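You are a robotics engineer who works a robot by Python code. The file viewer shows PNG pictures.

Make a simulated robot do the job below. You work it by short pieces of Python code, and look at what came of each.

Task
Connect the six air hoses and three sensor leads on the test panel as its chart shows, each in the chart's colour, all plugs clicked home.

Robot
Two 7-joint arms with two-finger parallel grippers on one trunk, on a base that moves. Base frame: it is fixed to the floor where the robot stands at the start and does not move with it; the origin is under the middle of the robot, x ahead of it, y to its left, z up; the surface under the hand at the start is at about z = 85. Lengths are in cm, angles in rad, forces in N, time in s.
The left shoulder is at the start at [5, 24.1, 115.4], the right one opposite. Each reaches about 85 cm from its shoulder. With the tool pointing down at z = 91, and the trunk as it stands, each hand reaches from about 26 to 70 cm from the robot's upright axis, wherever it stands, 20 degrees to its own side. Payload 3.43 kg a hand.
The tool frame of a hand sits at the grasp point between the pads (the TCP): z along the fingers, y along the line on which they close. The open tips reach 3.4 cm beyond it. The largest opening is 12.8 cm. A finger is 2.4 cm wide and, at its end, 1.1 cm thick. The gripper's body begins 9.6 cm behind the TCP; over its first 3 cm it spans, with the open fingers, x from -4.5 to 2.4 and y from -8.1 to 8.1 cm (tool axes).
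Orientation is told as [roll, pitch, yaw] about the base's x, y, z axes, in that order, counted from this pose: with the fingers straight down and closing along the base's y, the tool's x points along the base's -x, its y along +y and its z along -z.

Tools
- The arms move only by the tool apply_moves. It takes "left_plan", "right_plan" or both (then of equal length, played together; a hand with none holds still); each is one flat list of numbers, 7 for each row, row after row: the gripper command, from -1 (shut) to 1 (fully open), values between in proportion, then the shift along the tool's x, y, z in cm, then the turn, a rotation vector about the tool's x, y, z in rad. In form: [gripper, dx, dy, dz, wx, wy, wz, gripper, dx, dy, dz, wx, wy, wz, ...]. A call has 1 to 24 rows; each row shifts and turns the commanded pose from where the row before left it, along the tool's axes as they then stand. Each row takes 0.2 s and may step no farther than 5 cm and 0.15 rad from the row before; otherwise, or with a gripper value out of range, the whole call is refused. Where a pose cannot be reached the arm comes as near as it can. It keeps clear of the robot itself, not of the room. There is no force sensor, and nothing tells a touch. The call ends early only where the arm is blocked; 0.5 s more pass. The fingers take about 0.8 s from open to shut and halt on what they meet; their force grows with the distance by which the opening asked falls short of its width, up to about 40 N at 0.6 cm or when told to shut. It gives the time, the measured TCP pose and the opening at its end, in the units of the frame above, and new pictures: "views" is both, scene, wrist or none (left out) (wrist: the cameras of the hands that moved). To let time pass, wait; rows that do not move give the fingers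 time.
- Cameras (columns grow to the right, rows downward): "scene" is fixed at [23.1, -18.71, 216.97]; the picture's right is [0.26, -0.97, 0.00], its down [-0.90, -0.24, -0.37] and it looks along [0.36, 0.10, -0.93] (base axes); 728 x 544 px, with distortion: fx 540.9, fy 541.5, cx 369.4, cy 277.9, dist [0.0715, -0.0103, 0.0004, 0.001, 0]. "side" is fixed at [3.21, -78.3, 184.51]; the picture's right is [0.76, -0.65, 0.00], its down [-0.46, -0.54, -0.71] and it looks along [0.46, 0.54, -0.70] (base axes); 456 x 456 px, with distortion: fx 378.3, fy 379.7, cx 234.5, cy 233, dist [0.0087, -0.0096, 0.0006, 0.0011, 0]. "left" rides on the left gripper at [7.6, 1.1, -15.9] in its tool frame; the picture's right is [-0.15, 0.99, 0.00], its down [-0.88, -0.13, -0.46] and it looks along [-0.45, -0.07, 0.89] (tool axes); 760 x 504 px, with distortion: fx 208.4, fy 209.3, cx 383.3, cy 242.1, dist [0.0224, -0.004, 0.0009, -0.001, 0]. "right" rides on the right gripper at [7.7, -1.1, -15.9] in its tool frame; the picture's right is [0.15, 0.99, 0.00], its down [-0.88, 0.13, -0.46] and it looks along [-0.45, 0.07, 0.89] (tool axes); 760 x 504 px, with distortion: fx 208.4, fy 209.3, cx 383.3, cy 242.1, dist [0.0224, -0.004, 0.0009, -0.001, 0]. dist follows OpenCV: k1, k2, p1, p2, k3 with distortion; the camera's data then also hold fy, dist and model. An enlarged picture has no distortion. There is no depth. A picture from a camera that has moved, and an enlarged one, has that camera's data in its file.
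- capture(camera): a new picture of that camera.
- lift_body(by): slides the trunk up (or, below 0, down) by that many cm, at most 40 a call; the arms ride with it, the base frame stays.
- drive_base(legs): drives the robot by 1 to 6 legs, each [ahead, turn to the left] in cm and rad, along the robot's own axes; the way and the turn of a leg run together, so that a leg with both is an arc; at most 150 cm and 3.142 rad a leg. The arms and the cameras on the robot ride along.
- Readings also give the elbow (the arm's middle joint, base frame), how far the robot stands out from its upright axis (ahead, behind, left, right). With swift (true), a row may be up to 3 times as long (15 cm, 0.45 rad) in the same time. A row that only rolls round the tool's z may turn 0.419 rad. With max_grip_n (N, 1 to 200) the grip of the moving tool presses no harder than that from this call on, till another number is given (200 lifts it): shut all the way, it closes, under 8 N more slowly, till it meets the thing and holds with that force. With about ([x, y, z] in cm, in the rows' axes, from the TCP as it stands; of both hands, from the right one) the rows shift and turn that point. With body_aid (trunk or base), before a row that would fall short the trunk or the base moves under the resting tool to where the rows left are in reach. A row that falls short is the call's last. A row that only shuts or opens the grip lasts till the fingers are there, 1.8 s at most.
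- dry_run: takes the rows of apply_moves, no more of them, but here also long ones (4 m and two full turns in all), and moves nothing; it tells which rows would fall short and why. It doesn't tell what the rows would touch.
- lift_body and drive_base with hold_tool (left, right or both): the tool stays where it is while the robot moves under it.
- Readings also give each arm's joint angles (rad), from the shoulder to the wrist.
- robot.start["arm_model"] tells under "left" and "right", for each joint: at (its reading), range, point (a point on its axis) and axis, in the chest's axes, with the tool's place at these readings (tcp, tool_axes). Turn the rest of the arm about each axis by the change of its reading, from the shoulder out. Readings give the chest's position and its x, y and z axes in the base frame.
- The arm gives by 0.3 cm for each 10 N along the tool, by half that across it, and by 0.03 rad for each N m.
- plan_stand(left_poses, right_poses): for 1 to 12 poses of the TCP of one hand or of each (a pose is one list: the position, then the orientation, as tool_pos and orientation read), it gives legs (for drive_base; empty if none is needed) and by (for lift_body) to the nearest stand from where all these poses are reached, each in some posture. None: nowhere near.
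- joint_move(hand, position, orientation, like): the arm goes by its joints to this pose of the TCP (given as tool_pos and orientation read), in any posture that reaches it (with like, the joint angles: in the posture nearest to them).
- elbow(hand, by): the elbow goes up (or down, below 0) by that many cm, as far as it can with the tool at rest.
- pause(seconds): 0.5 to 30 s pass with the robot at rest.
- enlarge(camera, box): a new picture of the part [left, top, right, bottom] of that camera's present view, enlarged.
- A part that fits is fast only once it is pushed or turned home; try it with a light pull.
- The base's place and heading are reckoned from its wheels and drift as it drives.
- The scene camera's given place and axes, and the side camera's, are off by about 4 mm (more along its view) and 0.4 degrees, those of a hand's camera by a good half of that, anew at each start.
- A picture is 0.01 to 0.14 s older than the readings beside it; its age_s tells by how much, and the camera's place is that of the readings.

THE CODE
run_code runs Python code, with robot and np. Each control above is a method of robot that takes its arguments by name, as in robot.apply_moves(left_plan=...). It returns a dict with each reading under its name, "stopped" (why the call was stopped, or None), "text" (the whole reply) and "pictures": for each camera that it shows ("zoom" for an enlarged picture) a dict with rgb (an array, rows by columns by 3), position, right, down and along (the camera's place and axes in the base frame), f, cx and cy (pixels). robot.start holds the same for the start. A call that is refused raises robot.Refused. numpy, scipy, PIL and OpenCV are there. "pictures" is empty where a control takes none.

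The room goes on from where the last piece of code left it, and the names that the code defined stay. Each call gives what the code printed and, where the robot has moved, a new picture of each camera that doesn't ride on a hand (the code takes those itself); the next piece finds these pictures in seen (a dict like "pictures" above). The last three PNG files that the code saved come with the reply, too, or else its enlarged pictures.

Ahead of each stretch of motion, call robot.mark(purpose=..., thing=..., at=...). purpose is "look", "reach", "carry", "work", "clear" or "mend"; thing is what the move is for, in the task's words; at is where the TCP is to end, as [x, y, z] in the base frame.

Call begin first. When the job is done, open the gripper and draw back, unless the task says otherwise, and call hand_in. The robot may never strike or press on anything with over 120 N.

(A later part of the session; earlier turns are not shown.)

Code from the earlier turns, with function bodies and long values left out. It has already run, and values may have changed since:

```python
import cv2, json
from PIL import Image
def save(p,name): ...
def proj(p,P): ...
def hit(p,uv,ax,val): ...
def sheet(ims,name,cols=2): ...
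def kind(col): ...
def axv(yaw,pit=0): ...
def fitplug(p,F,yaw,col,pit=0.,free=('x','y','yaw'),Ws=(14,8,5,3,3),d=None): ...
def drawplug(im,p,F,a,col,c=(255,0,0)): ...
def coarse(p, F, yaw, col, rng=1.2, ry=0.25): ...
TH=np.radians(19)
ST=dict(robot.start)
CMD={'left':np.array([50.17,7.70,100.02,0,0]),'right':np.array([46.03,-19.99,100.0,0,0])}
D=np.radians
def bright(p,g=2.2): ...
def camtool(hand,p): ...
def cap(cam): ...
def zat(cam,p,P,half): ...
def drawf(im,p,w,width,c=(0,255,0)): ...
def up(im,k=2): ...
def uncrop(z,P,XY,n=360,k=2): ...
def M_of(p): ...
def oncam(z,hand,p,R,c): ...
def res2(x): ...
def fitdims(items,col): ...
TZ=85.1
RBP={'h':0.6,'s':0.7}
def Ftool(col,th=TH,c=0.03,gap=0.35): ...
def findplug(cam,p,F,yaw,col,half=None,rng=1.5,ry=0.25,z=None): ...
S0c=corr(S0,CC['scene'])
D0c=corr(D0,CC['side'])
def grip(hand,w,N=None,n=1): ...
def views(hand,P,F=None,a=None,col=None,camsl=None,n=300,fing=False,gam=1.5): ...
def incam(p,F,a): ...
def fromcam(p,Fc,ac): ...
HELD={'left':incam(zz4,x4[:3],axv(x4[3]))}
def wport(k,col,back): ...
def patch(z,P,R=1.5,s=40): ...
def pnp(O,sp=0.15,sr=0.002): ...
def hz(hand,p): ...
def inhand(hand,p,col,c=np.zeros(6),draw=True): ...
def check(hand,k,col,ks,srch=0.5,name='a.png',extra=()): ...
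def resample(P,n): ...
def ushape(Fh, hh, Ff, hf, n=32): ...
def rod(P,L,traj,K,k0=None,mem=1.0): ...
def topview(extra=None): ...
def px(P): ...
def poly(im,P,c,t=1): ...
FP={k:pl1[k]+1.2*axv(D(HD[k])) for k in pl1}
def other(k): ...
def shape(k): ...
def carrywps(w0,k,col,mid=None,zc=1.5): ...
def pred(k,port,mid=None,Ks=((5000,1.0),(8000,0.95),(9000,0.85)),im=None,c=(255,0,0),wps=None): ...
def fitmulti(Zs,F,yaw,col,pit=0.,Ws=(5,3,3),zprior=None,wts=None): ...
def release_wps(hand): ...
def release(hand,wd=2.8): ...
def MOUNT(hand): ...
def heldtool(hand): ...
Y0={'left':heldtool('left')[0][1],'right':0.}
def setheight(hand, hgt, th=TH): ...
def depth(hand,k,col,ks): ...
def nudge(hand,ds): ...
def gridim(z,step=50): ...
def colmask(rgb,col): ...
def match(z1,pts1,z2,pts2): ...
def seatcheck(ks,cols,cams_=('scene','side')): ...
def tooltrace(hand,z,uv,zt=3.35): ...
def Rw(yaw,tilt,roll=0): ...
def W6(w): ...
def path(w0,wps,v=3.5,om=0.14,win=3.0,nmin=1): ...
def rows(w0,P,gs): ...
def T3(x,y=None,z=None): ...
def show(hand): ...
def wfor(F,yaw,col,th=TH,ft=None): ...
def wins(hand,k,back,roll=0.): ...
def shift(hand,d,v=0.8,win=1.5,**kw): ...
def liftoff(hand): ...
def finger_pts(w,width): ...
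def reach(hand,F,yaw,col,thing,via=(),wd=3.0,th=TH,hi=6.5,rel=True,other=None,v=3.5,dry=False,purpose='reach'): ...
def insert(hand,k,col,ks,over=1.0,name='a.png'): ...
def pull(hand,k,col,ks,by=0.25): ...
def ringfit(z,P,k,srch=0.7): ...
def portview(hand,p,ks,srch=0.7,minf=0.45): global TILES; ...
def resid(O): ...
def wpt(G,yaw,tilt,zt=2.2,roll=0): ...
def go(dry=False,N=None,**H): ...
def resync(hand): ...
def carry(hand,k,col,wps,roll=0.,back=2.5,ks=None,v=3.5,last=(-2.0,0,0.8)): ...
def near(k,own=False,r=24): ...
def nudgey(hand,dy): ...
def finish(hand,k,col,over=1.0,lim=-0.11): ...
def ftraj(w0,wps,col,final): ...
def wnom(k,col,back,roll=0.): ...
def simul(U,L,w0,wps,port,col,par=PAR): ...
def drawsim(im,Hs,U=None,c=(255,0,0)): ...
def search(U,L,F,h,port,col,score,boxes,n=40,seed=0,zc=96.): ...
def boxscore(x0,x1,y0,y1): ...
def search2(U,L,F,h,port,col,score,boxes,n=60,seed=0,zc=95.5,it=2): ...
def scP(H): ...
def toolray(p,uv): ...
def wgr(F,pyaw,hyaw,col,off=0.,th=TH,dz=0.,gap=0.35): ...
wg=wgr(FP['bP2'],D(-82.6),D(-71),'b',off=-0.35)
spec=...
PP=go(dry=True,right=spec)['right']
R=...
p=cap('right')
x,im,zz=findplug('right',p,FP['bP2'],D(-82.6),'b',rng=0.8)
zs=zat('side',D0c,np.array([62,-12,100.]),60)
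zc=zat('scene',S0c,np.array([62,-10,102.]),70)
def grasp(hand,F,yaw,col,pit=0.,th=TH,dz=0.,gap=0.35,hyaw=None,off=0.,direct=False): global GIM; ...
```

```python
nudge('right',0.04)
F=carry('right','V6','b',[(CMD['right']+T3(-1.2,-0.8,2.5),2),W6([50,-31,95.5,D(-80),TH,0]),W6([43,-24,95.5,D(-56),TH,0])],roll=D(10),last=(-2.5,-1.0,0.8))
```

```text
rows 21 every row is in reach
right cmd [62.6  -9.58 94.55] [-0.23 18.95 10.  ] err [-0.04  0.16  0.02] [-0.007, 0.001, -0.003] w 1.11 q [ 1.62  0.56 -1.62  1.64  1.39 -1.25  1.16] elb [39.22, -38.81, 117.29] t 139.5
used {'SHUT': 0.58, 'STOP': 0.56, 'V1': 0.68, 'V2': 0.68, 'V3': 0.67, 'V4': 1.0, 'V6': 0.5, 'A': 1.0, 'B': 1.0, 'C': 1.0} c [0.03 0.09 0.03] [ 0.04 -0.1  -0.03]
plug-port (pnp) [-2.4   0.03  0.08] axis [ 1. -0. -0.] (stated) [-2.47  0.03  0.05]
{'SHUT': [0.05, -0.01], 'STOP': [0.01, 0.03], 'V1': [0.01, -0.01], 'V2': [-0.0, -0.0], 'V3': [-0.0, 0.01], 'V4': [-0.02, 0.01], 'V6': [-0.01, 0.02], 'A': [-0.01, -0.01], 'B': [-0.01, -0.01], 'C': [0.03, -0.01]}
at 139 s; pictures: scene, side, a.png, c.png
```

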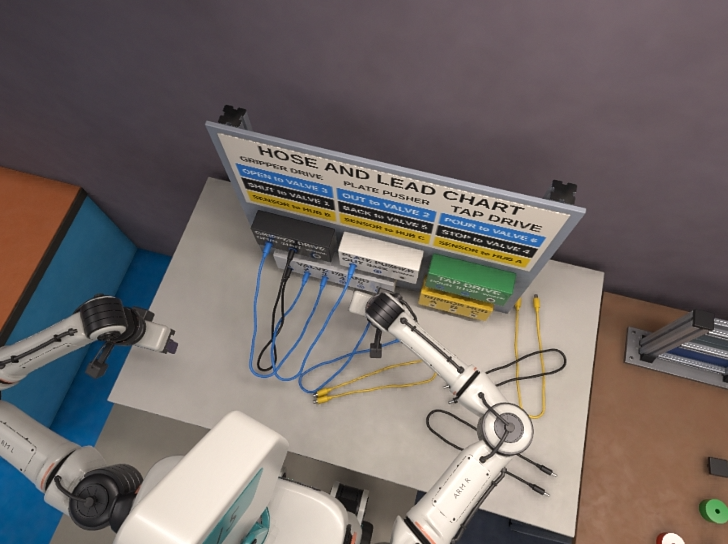

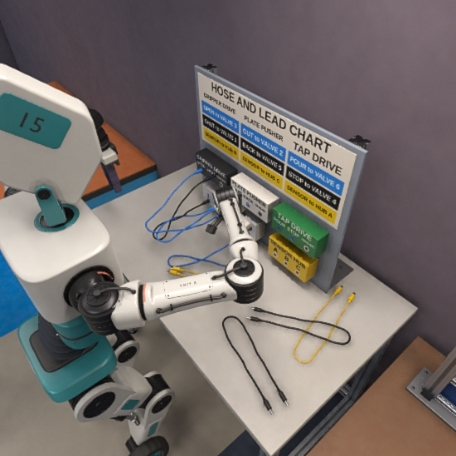

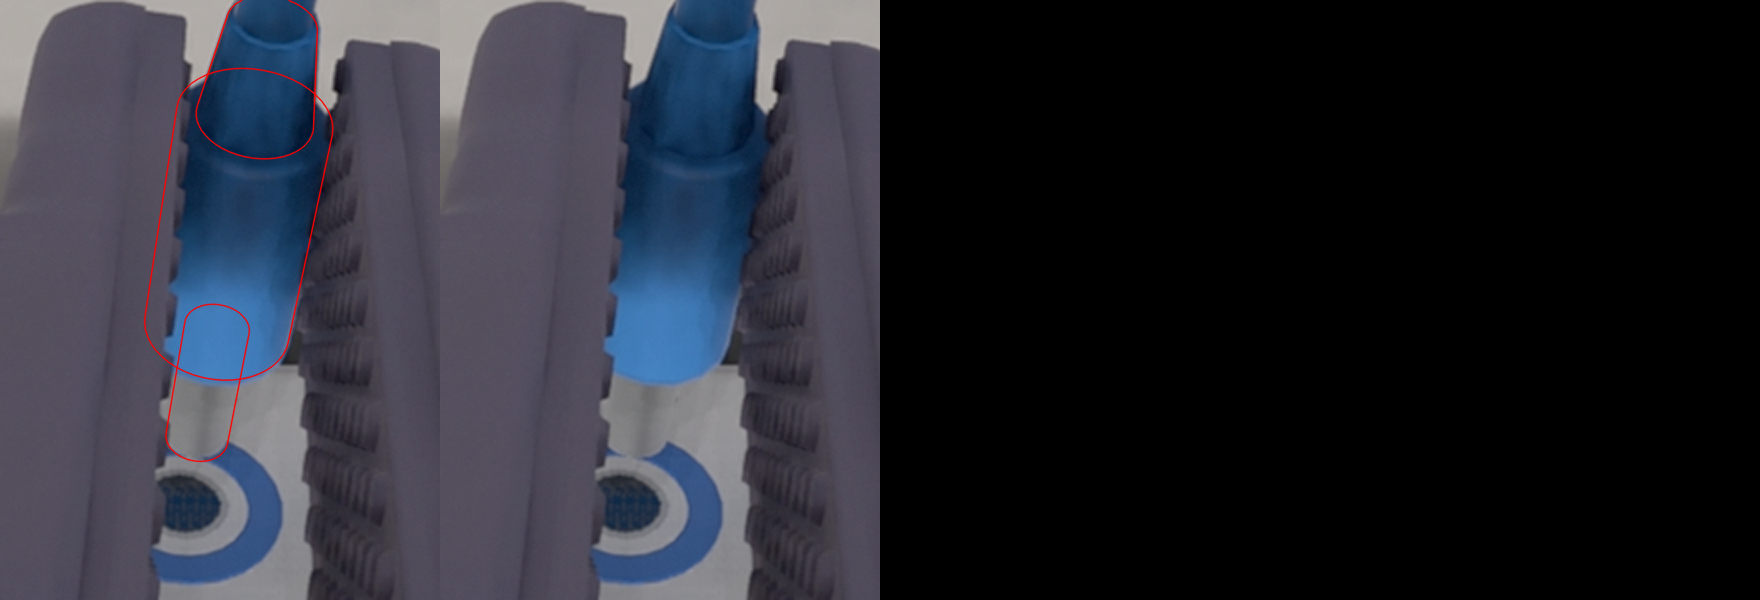

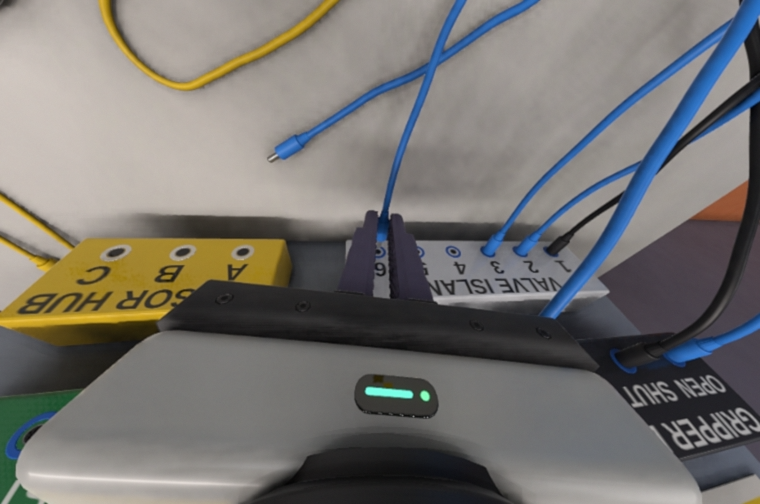

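```python
finish('right','V6','b')
p=cap('right'); x,im,zz=findplug('right',p,hit(p,(280,153),2,85.7),D(-50),'b',rng=1.5,ry=0.35); Image.fromarray(im).save('b.png')
top=topview(); Image.fromarray(top).save('c.png')
```

```text
offset [ 2.39 -0.03 -0.08]
right cmd [64.23 -9.6  94.47] [-0.23 18.95 10.  ] err [-0.25  0.1   0.09] [-0.0, 0.004, 0.004] w 1.11 q [ 1.61  0.54 -1.61  1.57  1.4  -1.24  1.1 ] elb [39.32, -38.09, 116.95] t 140.5
entered [-1.    0.03  0.04]
right cmd [66.   -9.61 94.47] [-0.23 18.95 10.  ] err [-0.94  0.08  0.03] [-0.001, 0.018, 0.007] w 1.1 q [ 1.63  0.5  -1.64  1.5   1.45 -1.23  1.05] elb [40.02, -37.27, 117.13] t 141.8
plug-port [-0.03  0.02 -0.01] on axis [-0.043, 0.018, 0.0]
right cmd [64.75 -9.6  94.47] [-0.23 18.95 10.  ] err [0.31 0.02 0.05] [0.001, -0.007, 0.001] w 1.1 q [ 1.63  0.53 -1.64  1.54  1.42 -1.22  1.09] elb [39.87, -37.95, 117.43] t 142.8
plug-port [-0.03  0.01 -0.  ] on axis [-0.032, 0.008, 0.0]
right plug [ 61.22 -19.49  85.7 ] -61.6 res 0.57
at 143 s; pictures: scene, side, a.png, b.png, c.png
```

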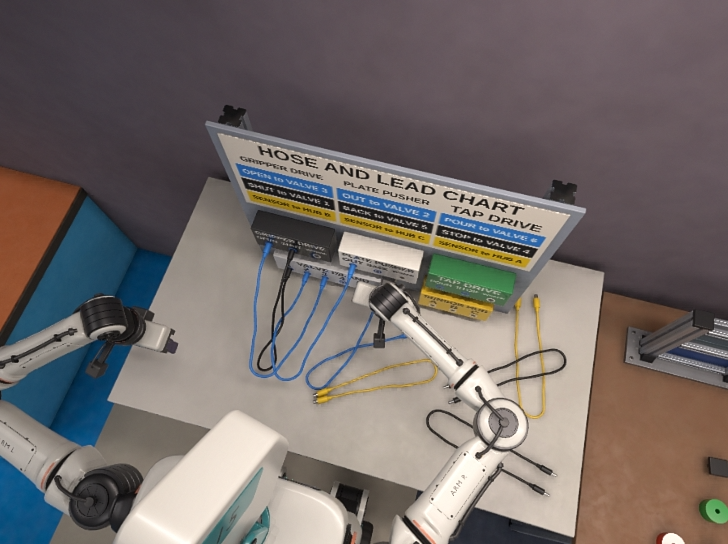

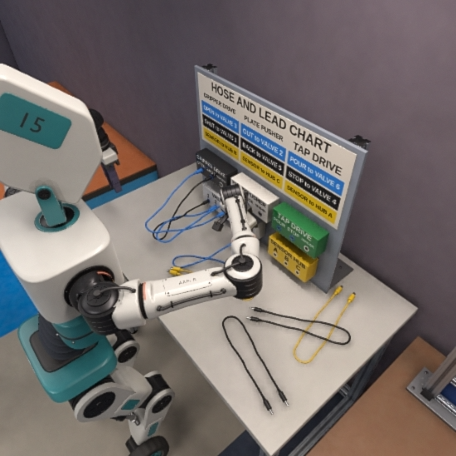

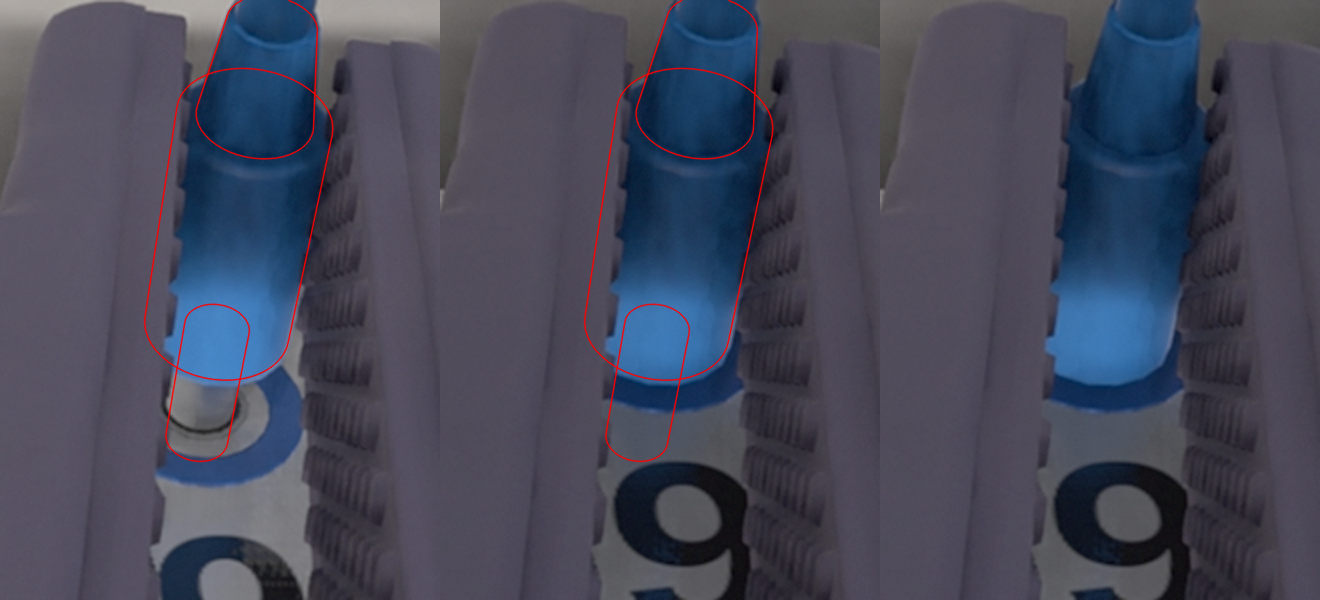

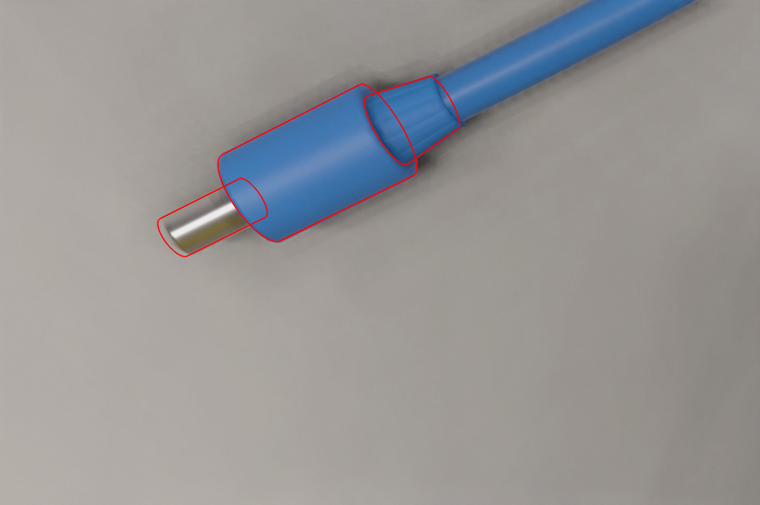

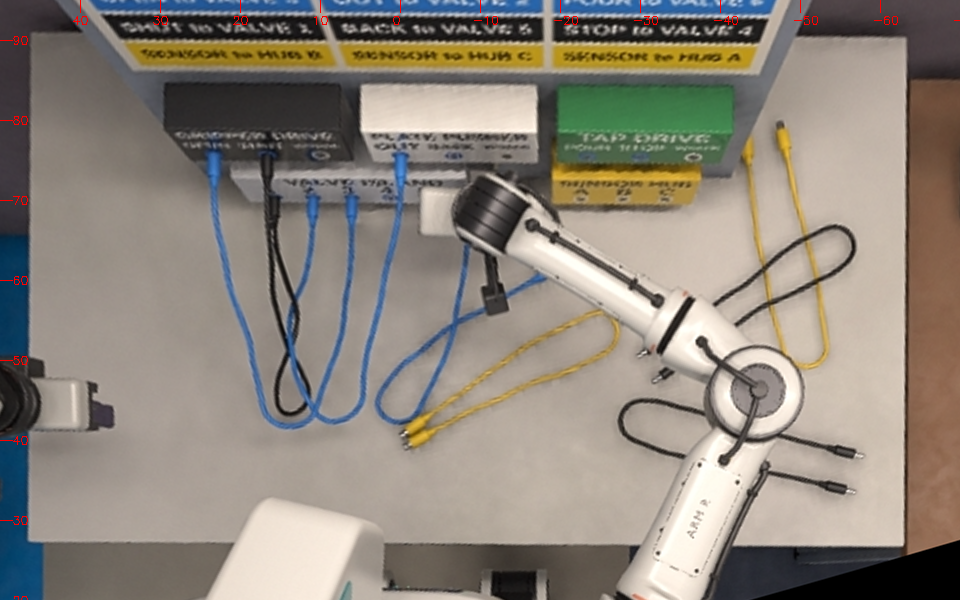

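```python
Ff=x.copy()
reach('right',Ff[:3],Ff[3],'b','blue hose plug (for POUR)',via=[W6([59.5,-14,97.5,D(-22),TH,D(4)])],wd=2.8,hi=5.5)
p=cap('right'); x,im,zz=findplug('right',p,Ff[:3],Ff[3],'b',rng=0.8); Image.fromarray(im).save('a.png'); save(p,'b.png')
```

```text
right cmd [64.75 -9.6  94.47] [-0.23 18.95 10.  ] err [-0.03 -0.06  0.1 ] [-0.001, 0.001, 0.002] w 2.8 q [ 1.63  0.53 -1.64  1.54  1.42 -1.22  1.09] elb [39.87, -37.95, 117.43] t 143.7
right cmd [ 59.99 -17.21  92.04] [-61.64  19.     0.  ] err [-0.07  0.1   0.05] [0.003, 0.0, 0.006] w 2.8 q [ 1.65  0.45 -1.73  1.54  1.37 -1.63  2.16] elb [40.46, -35.99, 117.97] t 146.8
right plug [ 61.2  -19.59  85.7 ] -61.7 res 0.43
at 147 s; pictures: scene, side, a.png, b.png
```

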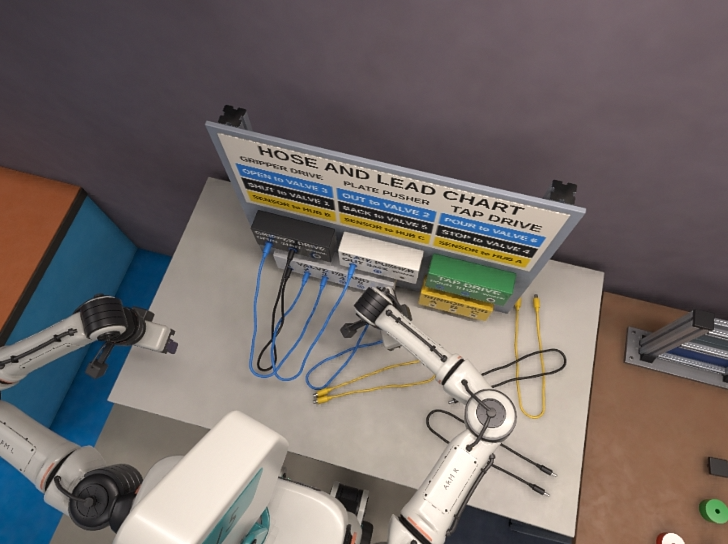

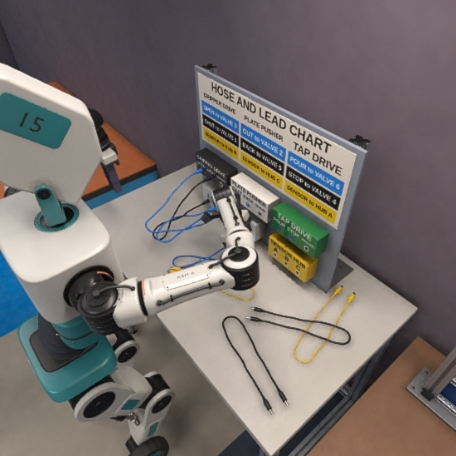

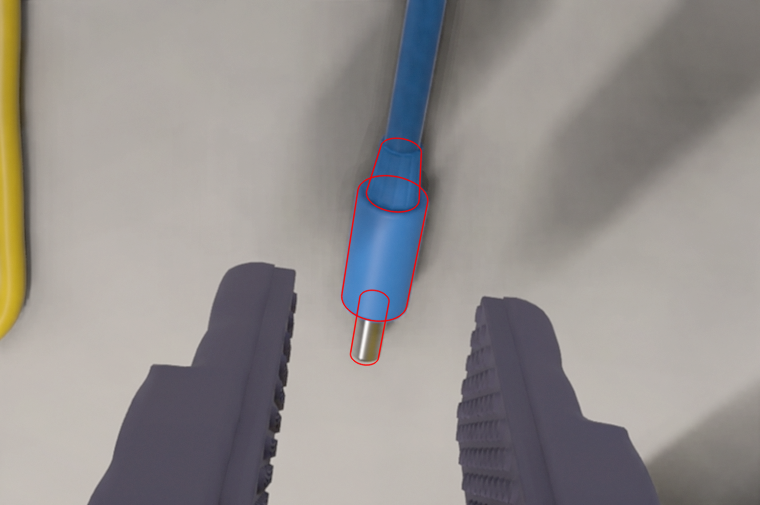

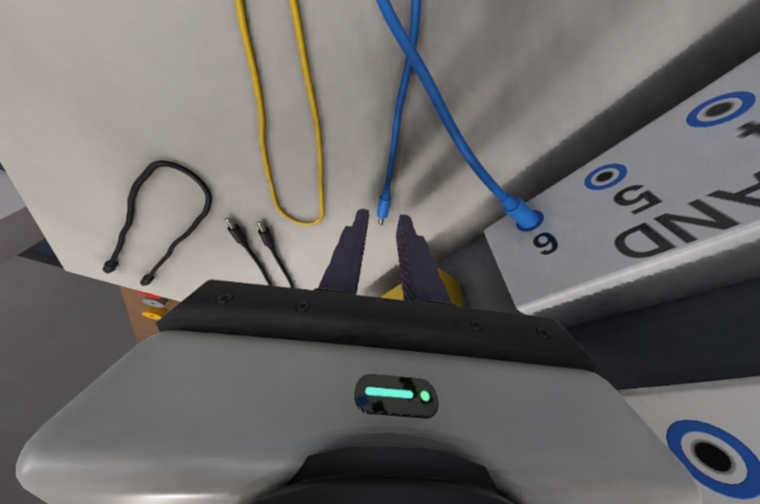

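```python
ims=grasp('right',x[:3],x[3],'b')
F=carry('right','POUR','b',[(CMD['right']+T3(-0.6,-0.6,3),2),W6([58.5,-22,100,D(-30),TH,0])],last=(-2.0,0,0.0))
```

```text
right cmd [ 59.97 -17.31  88.74] [-61.73  19.     0.  ] err [0.04 0.12 0.01] [0.001, 0.001, 0.005] w 2.8 q [ 1.59  0.45 -1.76  1.53  1.32 -1.58  2.18] elb [40.61, -35.74, 116.55] t 148.0
at grasp [-0.02  0.17  0.  ] 0.014672685465613216 0.3580949457661651
in tool [-1.35  0.1   3.8 ] [-0.95 -0.    0.32] nominal [-1.46  0.    3.71]
held [-1.3   0.07  3.69]
right cmd [ 59.97 -17.31  88.74] [-61.73  19.     0.  ] err [0.06 0.05 0.03] [0.001, 0.001, 0.005] w 1.09 q [ 1.59  0.45 -1.76  1.53  1.32 -1.58  2.18] elb [40.61, -35.74, 116.55] t 148.7
rows 13 every row is in reach
right cmd [ 62.95 -22.83 107.14] [-0.23 18.9   0.  ] err [ 0.1   0.09 -0.  ] [-0.003, 0.002, 0.002] w 1.09 q [ 1.86  0.75 -1.57  1.59  1.54 -1.55  0.84] elb [35.01, -43.98, 123.19] t 151.6
used {'OUT': 0.65, 'BACK': 1.0, 'PS': 1.0, 'POUR': 0.51, 'STOP': 1.0, 'TS': 1.0, 'V4': 0.99, 'V5': 1.0, 'V6': 0.67, 'A': 0.57, 'B': 0.94, 'C': 0.93} c [-0.03  0.03  0.12] [-0.01  0.04 -0.15]
plug-port (pnp) [-2.32 -0.07  0.06] axis [ 1. -0. -0.] (stated) [-2.43 -0.07  0.12]
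{'OUT': [0.05, -0.01], 'BACK': [-0.01, 0.01], 'PS': [0.01, -0.01], 'POUR': [-0.02, 0.03], 'STOP': [0.01, 0.02], 'TS': [-0.01, -0.01], 'V4': [-0.02, 0.0], 'V5': [-0.01, 0.01], 'V6': [-0.01, 0.02], 'A': [0.0, -0.02], 'B': [-0.01, -0.04], 'C': [0.02, -0.0]}
at 153 s; pictures: scene, side, b.png, a.png, c.png
```

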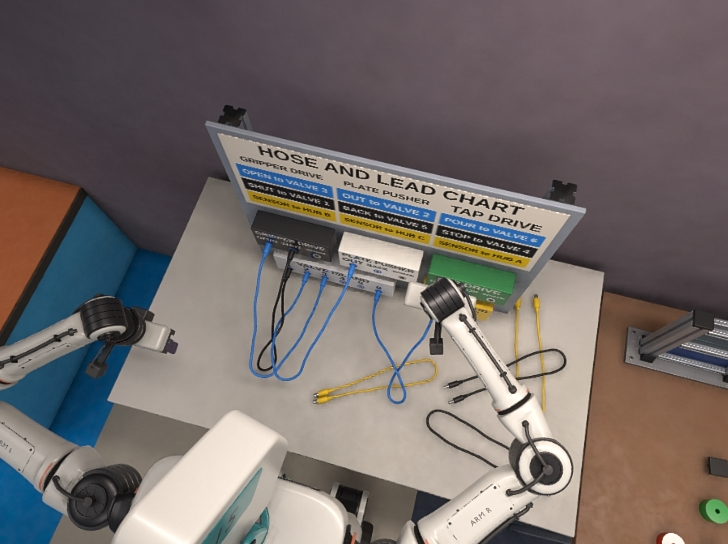

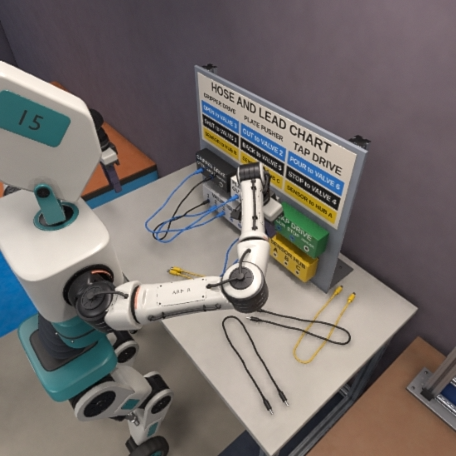

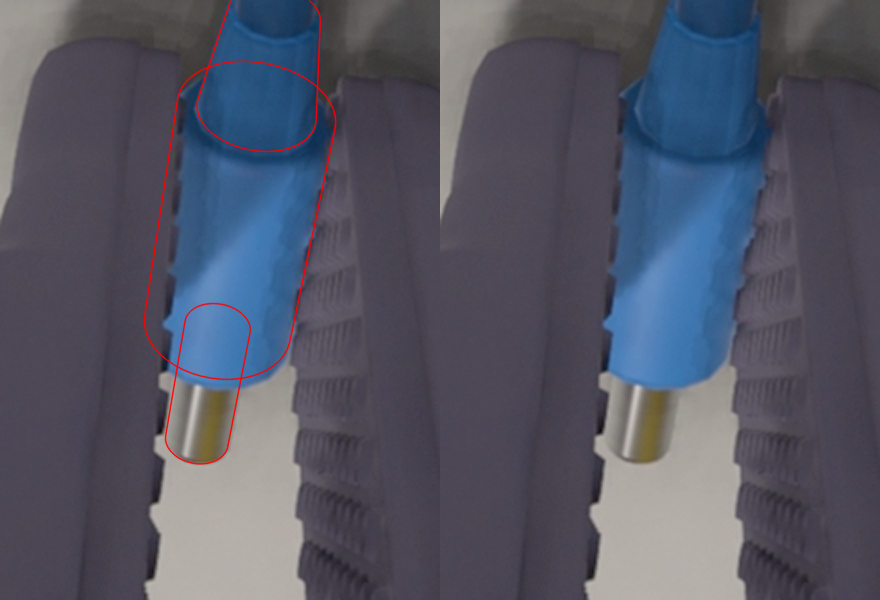

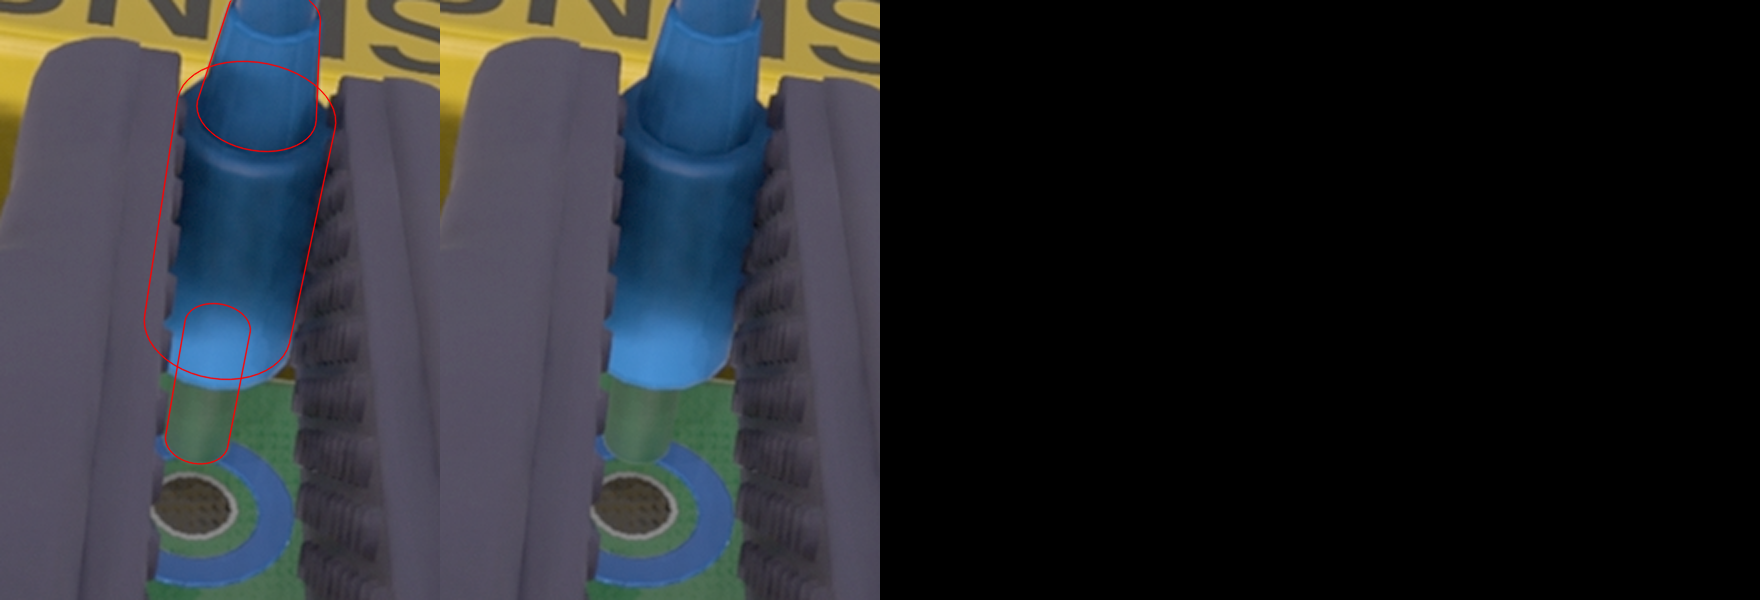

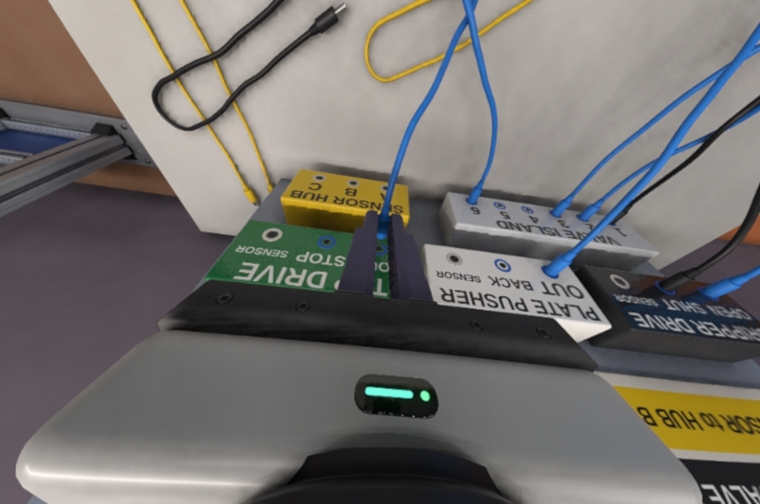

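```python
nudge('right',0.05)
finish('right','POUR','b')
top=topview(); Image.fromarray(top).save('b.png')
z2=zat('scene',S0c,np.array([48,-18,88.]),100); z1=zat('side',D0c,np.array([48,-18,90.]),70); sheet([bright(z2,1.3),bright(z1,1.3)],'c.png',2)
```

```text
offset [ 2.27  0.07 -0.04]
right cmd [ 64.46 -22.76 107.1 ] [-0.23 18.9   0.  ] err [-0.25 -0.12  0.04] [-0.003, 0.008, 0.002] w 1.09 q [ 1.85  0.72 -1.57  1.52  1.54 -1.55  0.81] elb [35.34, -43.05, 123.28] t 155.7
entered [-1.02 -0.02 -0.  ]
right cmd [ 66.23 -22.77 107.1 ] [-0.23 18.9   0.  ] err [-0.82  0.04 -0.02] [-0.007, 0.028, 0.001] w 1.09 q [ 1.84  0.67 -1.56  1.43  1.54 -1.56  0.76] elb [36.13, -42.12, 123.29] t 157.8
plug-port [-0.   -0.02 -0.02] on axis [-0.027, -0.022, 0.0]
right cmd [ 64.98 -22.76 107.1 ] [-0.23 18.9   0.  ] err [ 0.23 -0.03 -0.03] [-0.005, -0.0, -0.002] w 1.09 q [ 1.84  0.7  -1.56  1.49  1.52 -1.54  0.79] elb [35.76, -42.4, 122.99] t 158.8
plug-port [-0.02 -0.01 -0.01] on axis [-0.03, -0.016, 0.0]
at 159 s; pictures: scene, side, a.png, b.png, c.png
```

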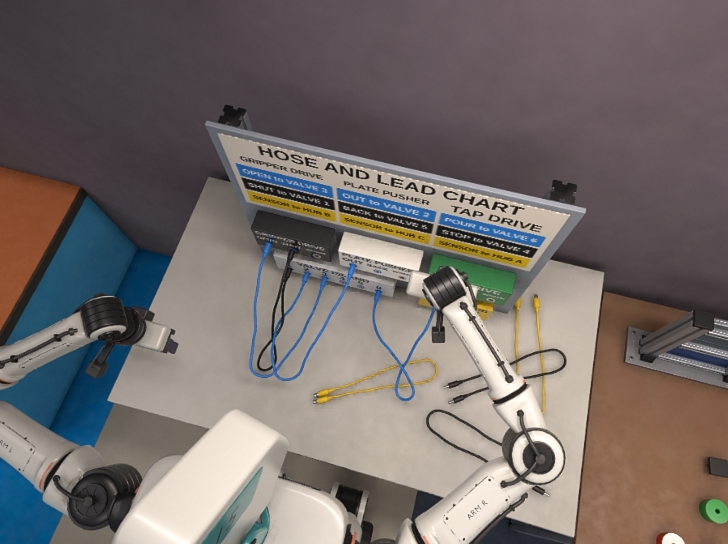

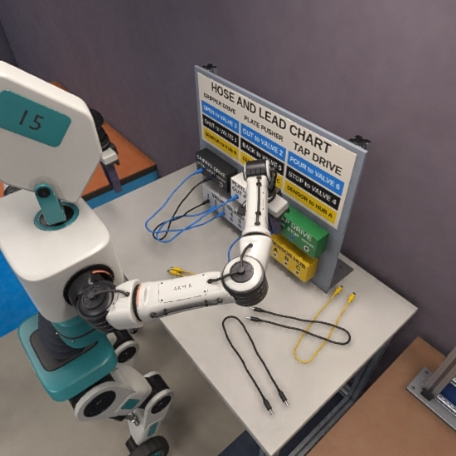

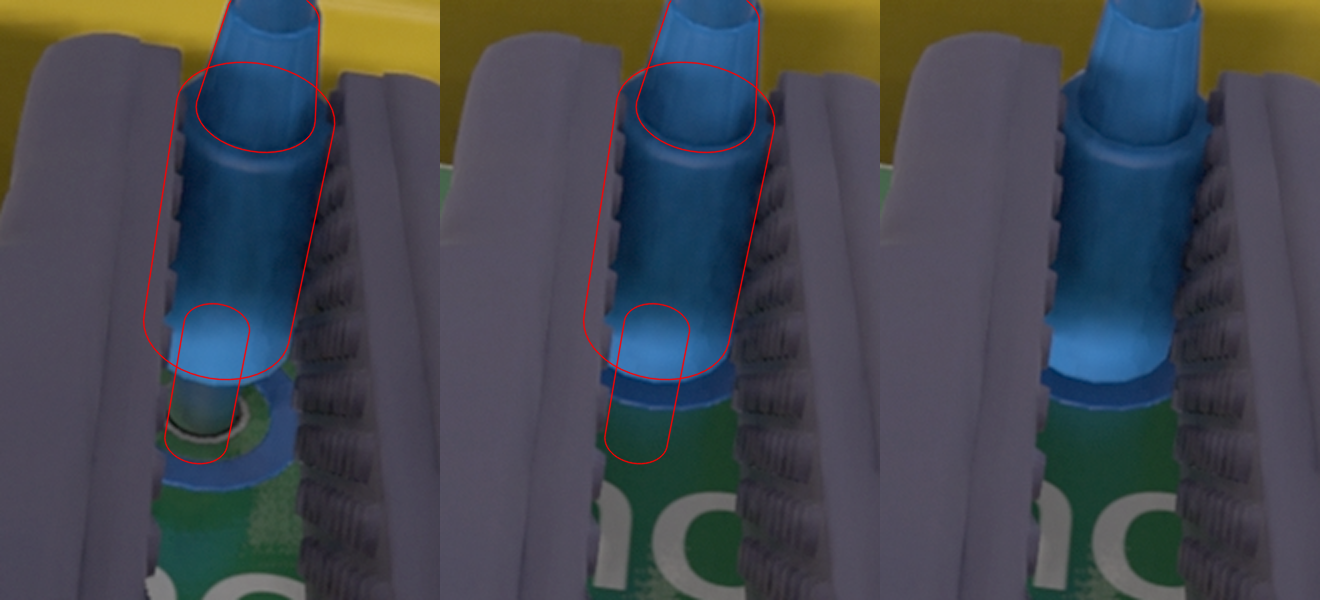

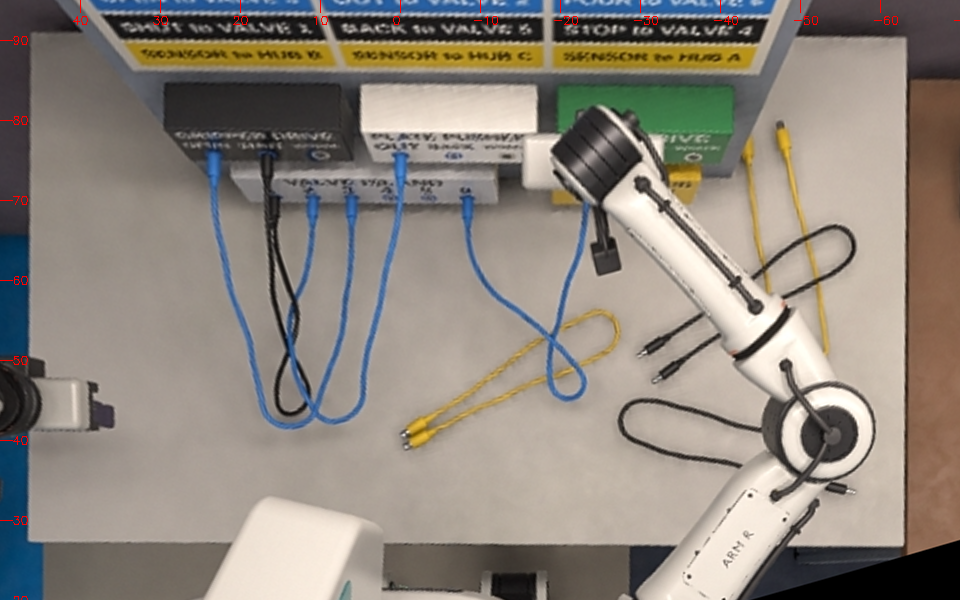

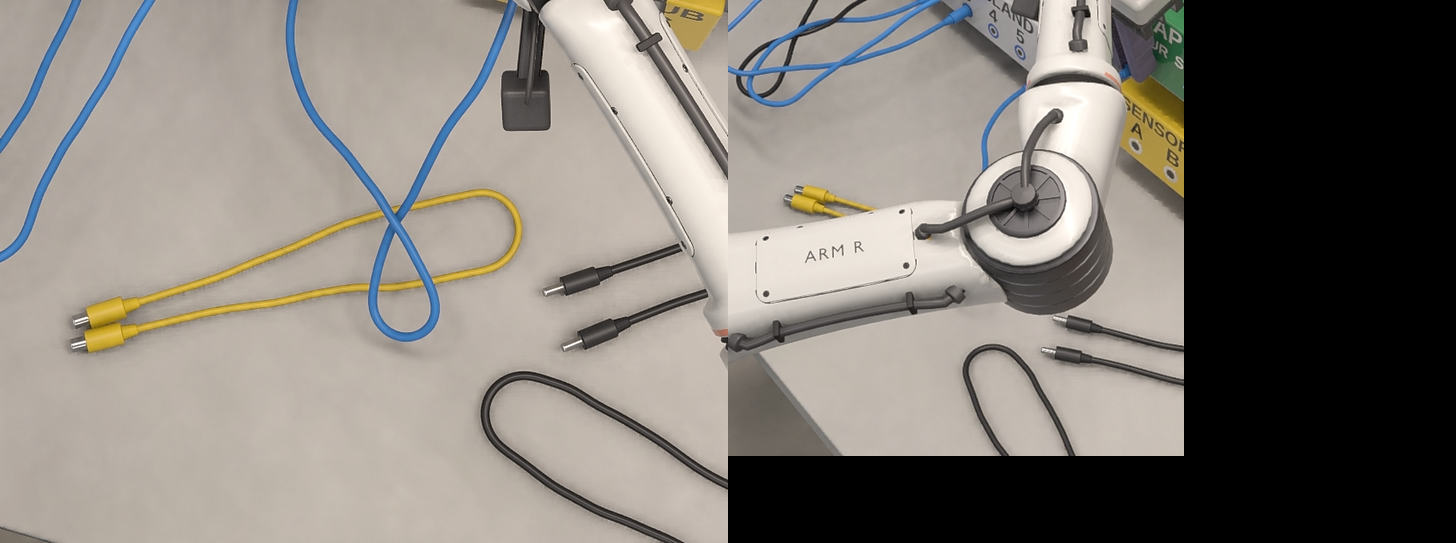

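```python
import time,copy,os
from scipy.linalg import cho_factor,cho_solve
print(os.cpu_count())
def skew(v):
    S=np.zeros(v.shape[:-1]+(3,3)); S[...,0,1]=-v[...,2];S[...,0,2]=v[...,1];S[...,1,0]=v[...,2];S[...,1,2]=-v[...,0];S[...,2,0]=-v[...,1];S[...,2,1]=v[...,0]; return S
def rexp(w):
    t=np.linalg.norm(w,axis=-1)[...,None,None]+1e-12; S=skew(w); return np.eye(3)+np.sin(t)/t*S+(1-np.cos(t))/t**2*S@S
def rlog(R):
    v=0.5*np.stack([R[...,2,1]-R[...,1,2],R[...,0,2]-R[...,2,0],R[...,1,0]-R[...,0,1]],-1); s=np.linalg.norm(v,axis=-1)+1e-12; c=0.5*(np.trace(R,axis1=-2,axis2=-1)-1); return v*(np.arctan2(s,c)/s)[...,None]
MP=dict(B=900.,mu=0.3,pw=6.,mem=1.0,yb=0.6)
def mkrod(P2,col,mp=None,n=26,rest=None):
    mp=mp or MP; Q,L=resample(P2,400); s=np.r_[0,np.linspace(3.2,L-3.2,n-1),L]; S=np.linspace(0,L,len(Q)); X=np.stack([np.interp(s,S,Q[:,0]),np.interp(s,S,Q[:,1])],1)
    d=np.diff(X,axis=0); l=np.linalg.norm(d,axis=1); th=np.unwrap(np.arctan2(d[:,1],d[:,0])); z=np.zeros_like(th); R=rexp(np.stack([z,z,th],1))
    rad=np.full(n+1,0.23 if col=='y' else 0.3); rp=RBP[kind(col)]; rad[[0,1,-2,-1]]=rp
    wt=np.r_[l,0]/2+np.r_[0,l]/2; wt[[0,1,-2,-1]]+=mp['pw']/2*(1.8 if col=='y' else 1)
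    k0=np.diff(th)*mp['mem']; 
    return dict(l=l,R=R,p0=np.r_[X[0],TZ+rp],Q0=rexp(np.stack([z[1:],z[1:],k0],1)),k=mp['B']*(mp['yb'] if col=='y' else 1)/l[1],wt=wt,rad=rad,c=[None,None],mu=mp['mu'],col=col,N=wt.copy())
def nodes(r,R=None,p0=None):
    R=r['R'] if R is None else R; p0=r['p0'] if p0 is None else p0; return np.vstack([p0,p0+np.cumsum(R[:,:,0]*r['l'][:,None],0)])
def segseg(A0,A1,B0,B1):
    u=A1-A0;v=B1-B0;w=A0-B0; a=(u*u).sum(-1);b=(u*v).sum(-1);c=(v*v).sum(-1);d=(u*w).sum(-1);e=(v*w).sum(-1)
    s=np.clip((b*e-c*d)/(a*c-b*b+1e-6),0,1); t=np.clip((b*s+e)/c,0,1); s=np.clip((b*t-d)/a,0,1); return s,t,w+s[:,None]*u-t[:,None]*v
KC=60.;KP=3e3;KR=1e5
def step(RS,its=14,contact=True,visc=0.02,dmax=0.45):
    X0=[nodes(r) for r in RS]; off=np.cumsum([0]+[len(x) for x in X0]); od=np.cumsum([0]+[3+3*len(r['l']) for r in RS]); Xp=np.vstack(X0); rad=np.concatenate([r['rad'] for r in RS]); wt=np.concatenate([r['wt'] for r in RS]); mu=RS[0]['mu']
    sg=np.concatenate([np.arange(off[i],off[i+1]-1) for i in range(len(RS))]); rid=np.repeat(np.arange(len(RS)),np.diff(off)); sr=np.minimum(rad[sg],rad[sg+1])+0.05
    if contact:
        M_=(Xp[sg]+Xp[sg+1])/2; I,J_=np.nonzero(np.triu(np.linalg.norm(M_[:,None]-M_[None],axis=2)<5.5,1)); ok=(rid[sg[I]]!=rid[sg[J_]])|(J_-I>3); I=I[ok];J_=J_[ok]; a=sg[I];b=sg[J_]; rr=sr[I]+sr[J_]
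    N=np.concatenate([r['N'] for r in RS]); nn=len(Xp); mv=9
    for it in range(its):
        X=np.vstack([nodes(r) for r in RS]); g=np.zeros((nn,3)); Hx=np.zeros((nn,3,nn,3)); hd=np.zeros((nn,3))
        g[:,2]+=wt; pen=TZ+rad-X[:,2]; g[:,2]-=KC*np.maximum(pen,0); hd[:,2]+=KC*(pen>-0.005)+np.where((pen<=-0.005)&(pen>-0.15),3,0); N=0.5*N+0.5*np.minimum(KC*np.maximum(pen,0),25)
        dx=X-Xp; cf=mu*N/np.sqrt((dx[:,:2]**2).sum(1)+0.02**2); g[:,:2]+=cf[:,None]*dx[:,:2]; hd[:,:2]+=(cf if it else mu*N/0.3)[:,None]; g+=visc*dx; hd+=visc
        pw=np.where((X[:,1]>-41.5)&(X[:,1]<24.3)&(X[:,0]<74),X[:,0]-72.3,-1); g[:,0]+=KC*np.maximum(pw,0); hd[:,0]+=KC*(pw>0)
        Hx=Hx.reshape(3*nn,3*nn)
        if contact and len(a):
            s,t,dv=segseg(X[a],X[a+1],X[b],X[b+1]); ds=np.linalg.norm(dv,axis=1)+1e-9
            for m in np.nonzero(ds<rr)[0]:
                nv=dv[m]/ds[m]; ids=np.array([a[m],a[m]+1,b[m],b[m]+1]); co=np.array([1-s[m],s[m],t[m]-1,-t[m]]); f=KC*(rr[m]-ds[m]); rel=co@dx[ids]; rel=rel-nv*(rel@nv); c2=mu*min(f,15)/np.sqrt(rel@rel+0.05**2)
                g[ids]+=co[:,None]*(-f*nv+c2*rel); ii=(3*ids[:,None]+np.arange(3)).ravel(); Hx[np.ix_(ii,ii)]+=np.kron(np.outer(co,co),(KC-c2)*np.outer(nv,nv)+c2*np.eye(3))
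        J=np.zeros((3*nn,od[-1])); H=np.zeros((od[-1],od[-1])); G=np.zeros(od[-1])
        for i,r in enumerate(RS):
            n=len(r['l']); R=r['R']; d=R[:,:,0]*r['l'][:,None]; gw=np.zeros((n,3)); Ls=np.zeros((n,n)); idx=np.arange(n-1)
            e=rlog(np.transpose(R[:-1]@r['Q0'],(0,2,1))@R[1:]); tq=r['k']*np.einsum('nij,nj->ni',R[1:],e); gw[1:]+=tq; gw[:-1]-=tq
            Ls[idx,idx]+=r['k'];Ls[idx+1,idx+1]+=r['k'];Ls[idx,idx+1]-=r['k'];Ls[idx+1,idx]-=r['k']; Ls[np.arange(n),np.arange(n)]+=3.
            for e_,c in enumerate(r['c']):
                if c is not None:
                    j=off[i] if e_==0 else off[i+1]-1; q=0 if e_==0 else n-1; g[j]+=KP*(X[j]-c[0]); hd[j]+=KP; gw[q]+=KR*rlog(R[q]@c[1].T); Ls[q,q]+=KR
            if it>0:
                Gd=np.cumsum(g[off[i]+1:off[i+1]][::-1],0)[::-1]; Ls[np.arange(n),np.arange(n)]+=np.clip(-(Gd*d).sum(1),0,80)
            T=np.tril(np.ones((n+1,n)),-1); J[3*off[i]:3*off[i+1],od[i]+3:od[i+1]]=(T[:,None,:,None]*np.transpose(-skew(d),(1,0,2))[None]).reshape(3*(n+1),3*n); J[3*off[i]:3*off[i+1],od[i]:od[i]+3]=np.tile(np.eye(3),(n+1,1))
            H[od[i]+3:od[i+1],od[i]+3:od[i+1]]=np.kron(Ls,np.eye(3)); G[od[i]+3:od[i+1]]=gw.ravel()
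        Hx[np.arange(3*nn),np.arange(3*nn)]+=hd.ravel(); H+=J.T@(Hx@J); G+=J.T@g.ravel(); dq=-cho_solve(cho_factor(H,check_finite=False),G,check_finite=False)
        dX=(J@dq).reshape(-1,3); mv=np.abs(dX).max(); al=min(1,dmax/(mv+1e-9)); zz=(X[:,2]-TZ-rad); dn=(dX[:,2]<-1e-6)&(zz>0.005)
        if dn.any(): al=min(al,max(((zz[dn]+0.08)/-dX[dn,2]).min(),0.25*al))
        for i,r in enumerate(RS):
            r['p0']=r['p0']+al*dq[od[i]:od[i]+3]; r['R']=rexp(al*dq[od[i]+3:od[i+1]].reshape(-1,3))@r['R']
        if mv<0.012 and it>1: break
    for i,r in enumerate(RS): r['N']=N[off[i]:off[i+1]]
    return it
def settle(RS,n=4,**k):
    for _ in range(n): step(RS,**k)
def endpose(r,e):
    X=nodes(r); R=r['R'][-e]; a=R[:,0]*(1 if e else -1); return X[-e],np.degrees(np.arctan2(a[1],a[0])),np.degrees(np.arcsin(a[2]))
def drive(RS,i,e,w0,wps,ds=0.9,**k):
    r=RS[i]; X=nodes(r); R0=Rw(*w0[3:]); pt=R0.T@(X[-e]-w0[:3]); Rt=R0.T@r['R'][-e]; W=path(w0,[w[0] if isinstance(w,tuple) else w for w in wps],ds,0.05*ds,2.2*3.5/ds); hist=[]
    for w in W:
        R=Rw(*w[3:]); r['c'][e]=(w[:3]+R@pt,R@Rt); step(RS,**k); hist.append([nodes(q) for q in RS])
    settle(RS,3,**k); hist.append([nodes(q) for q in RS]); return hist
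def wend(r,e,dy=0):
    F,h,p=endpose(r,e); return wfor(F,D(h+dy),r['col'])
def simP(mp,second=True):
    U,L=shape('bP2'); RS=[mkrod(U,'b',mp)]; settle(RS,2); w0=wfor(FP['bP2'],D(-82.6),'b'); pre=wnom('V6','b',2.5,D(10))
    h=drive(RS,0,0,w0,[w0+T3(-1.2,-0.8,2.5),W6([50,-31,95.5,D(-80),TH,0]),W6([43,-24,95.5,D(-56),TH,0]),pre+T3(-2.5,-1,0.8),pre,wnom('V6','b',0,D(10))]); e1=endpose(RS[0],1); X1=nodes(RS[0])
    if not second: return RS,e1,X1,None
    w0=wend(RS[0],1); pre=wnom('POUR','b',2.5); drive(RS,0,1,w0,[w0+T3(-.6,-.6,3),W6([58.5,-22,100,D(-30),TH,0]),pre+T3(-2,0,0),wnom('POUR','b',0)]); return RS,e1,X1,nodes(RS[0])
t0=time.time(); RS,e1,X1,X2=simP(MP); print(time.time()-t0,e1); print(np.round(X1,1)[::2]); 
def draw3(im,z,X,c=(255,0,0)): cv2.polylines(im,[np.round(proj(z,X)).astype(np.int32)],False,c,1,cv2.LINE_AA); return im
im=bright(z2,1.3).copy(); draw3(im,z2,X1,(0,160,0)); draw3(im,z2,X2); Image.fromarray(im).save('a.png')
```

```text
2
1.1974544525146484 (array([ 64.55, -18.96,  85.64]), np.float64(-58.93597073911745), np.float64(1.7618688727156535))
[[ 68.   -9.   91.5]
 [ 62.6  -8.7  90.9]
 [ 58.5  -7.8  89.1]
 [ 54.7  -6.2  87.2]
 [ 51.2  -3.5  85.9]
 [ 48.4   0.   85.3]
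 [ 47.5   4.3  85.3]
 [ 51.3   5.8  85.4]
 [ 54.    2.2  85.4]
 [ 55.8  -2.   85.4]
 [ 57.6  -6.2  85.4]
 [ 59.5 -10.3  85.4]
 [ 61.7 -14.3  85.5]
 [ 64.6 -19.   85.6]]
at 159 s; pictures: a.png
```

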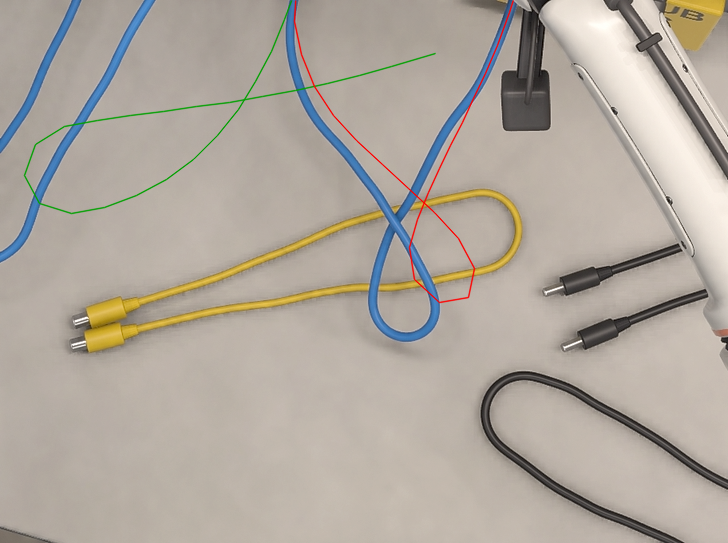

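```python
o1=np.array([(466,245),(462,285),(455,322),(445,365),(430,400),(418,415),(403,421),(385,415),(379,398),(390,375),(410,355),(440,332),(480,308),(515,290),(545,275)],float)
o1=proj(z2,np.stack([95-o1[:,1]/8,50-o1[:,0]/8,np.full(len(o1),85.4)],1)); ZP=z2
o2=np.array([(292,0),(291,40),(296,85),(315,122),(345,155),(370,190),(395,220),(420,255),(435,290),(435,320),(420,335),(400,337),(380,325),(372,295),(378,260),(392,228),(412,195),(432,150),(455,112),(480,85),(500,45),(512,5)],float)
def dcur(o,X,z):
    Q,_=resample(proj(z,X),300); return np.linalg.norm(o[:,None]-Q[None],axis=2).min(1).mean()/17.5
out=[]
t0=time.time()
for B in (900,1600,2800):
  for mu in (0.15,0.3,0.6):
    for pw in (3,10):
        mp=dict(MP,B=B,mu=mu,pw=pw); RS,e1,X1,X2=simP(mp); print(B,mu,pw,np.round(e1[0][:2],1),round(e1[1]),round(dcur(o1,X1,ZP),2),round(dcur(o2,X2,ZP),2))
print(time.time()-t0)
```

```text
900 0.15 3 [ 58.6 -20.8] -71 0.83 1.2
900 0.15 10 [ 60.7 -19.2] -66 0.75 1.21
900 0.3 3 [ 63.6 -19.2] -62 1.99 1.08
900 0.3 10 [ 65.4 -18.8] -56 2.01 1.09
900 0.6 3 [ 69.4 -19. ] -45 2.29 0.83
900 0.6 10 [ 69.  -18.5] -41 2.08 0.79
1600 0.15 3 [ 62.4 -20.7] -54 1.3 1.16
1600 0.15 10 [ 60.3 -21.6] -63 1.18 1.17
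1600 0.3 3 [ 58.7 -20.3] -72 1.1 1.18
1600 0.3 10 [ 61.2 -18.9] -64 1.06 1.18
1600 0.6 3 [ 64.4 -19.3] -60 2.06 1.15
1600 0.6 10 [ 65.9 -18.8] -53 1.94 1.15
2800 0.15 3 [ 68.  -12.6] -23 2.25 0.77
2800 0.15 10 [ 65.2 -18.1] -41 1.67 0.76
2800 0.3 3 [ 60.4 -21.8] -61 1.24 0.78
2800 0.3 10 [ 59.9 -21.4] -65 0.9 0.76
2800 0.6 3 [ 59.1 -19.8] -71 1.33 0.78
2800 0.6 10 [ 61.7 -18.7] -63 1.31 0.76
18.83914566040039
at 159 s; pictures: none, as the robot has not moved
```

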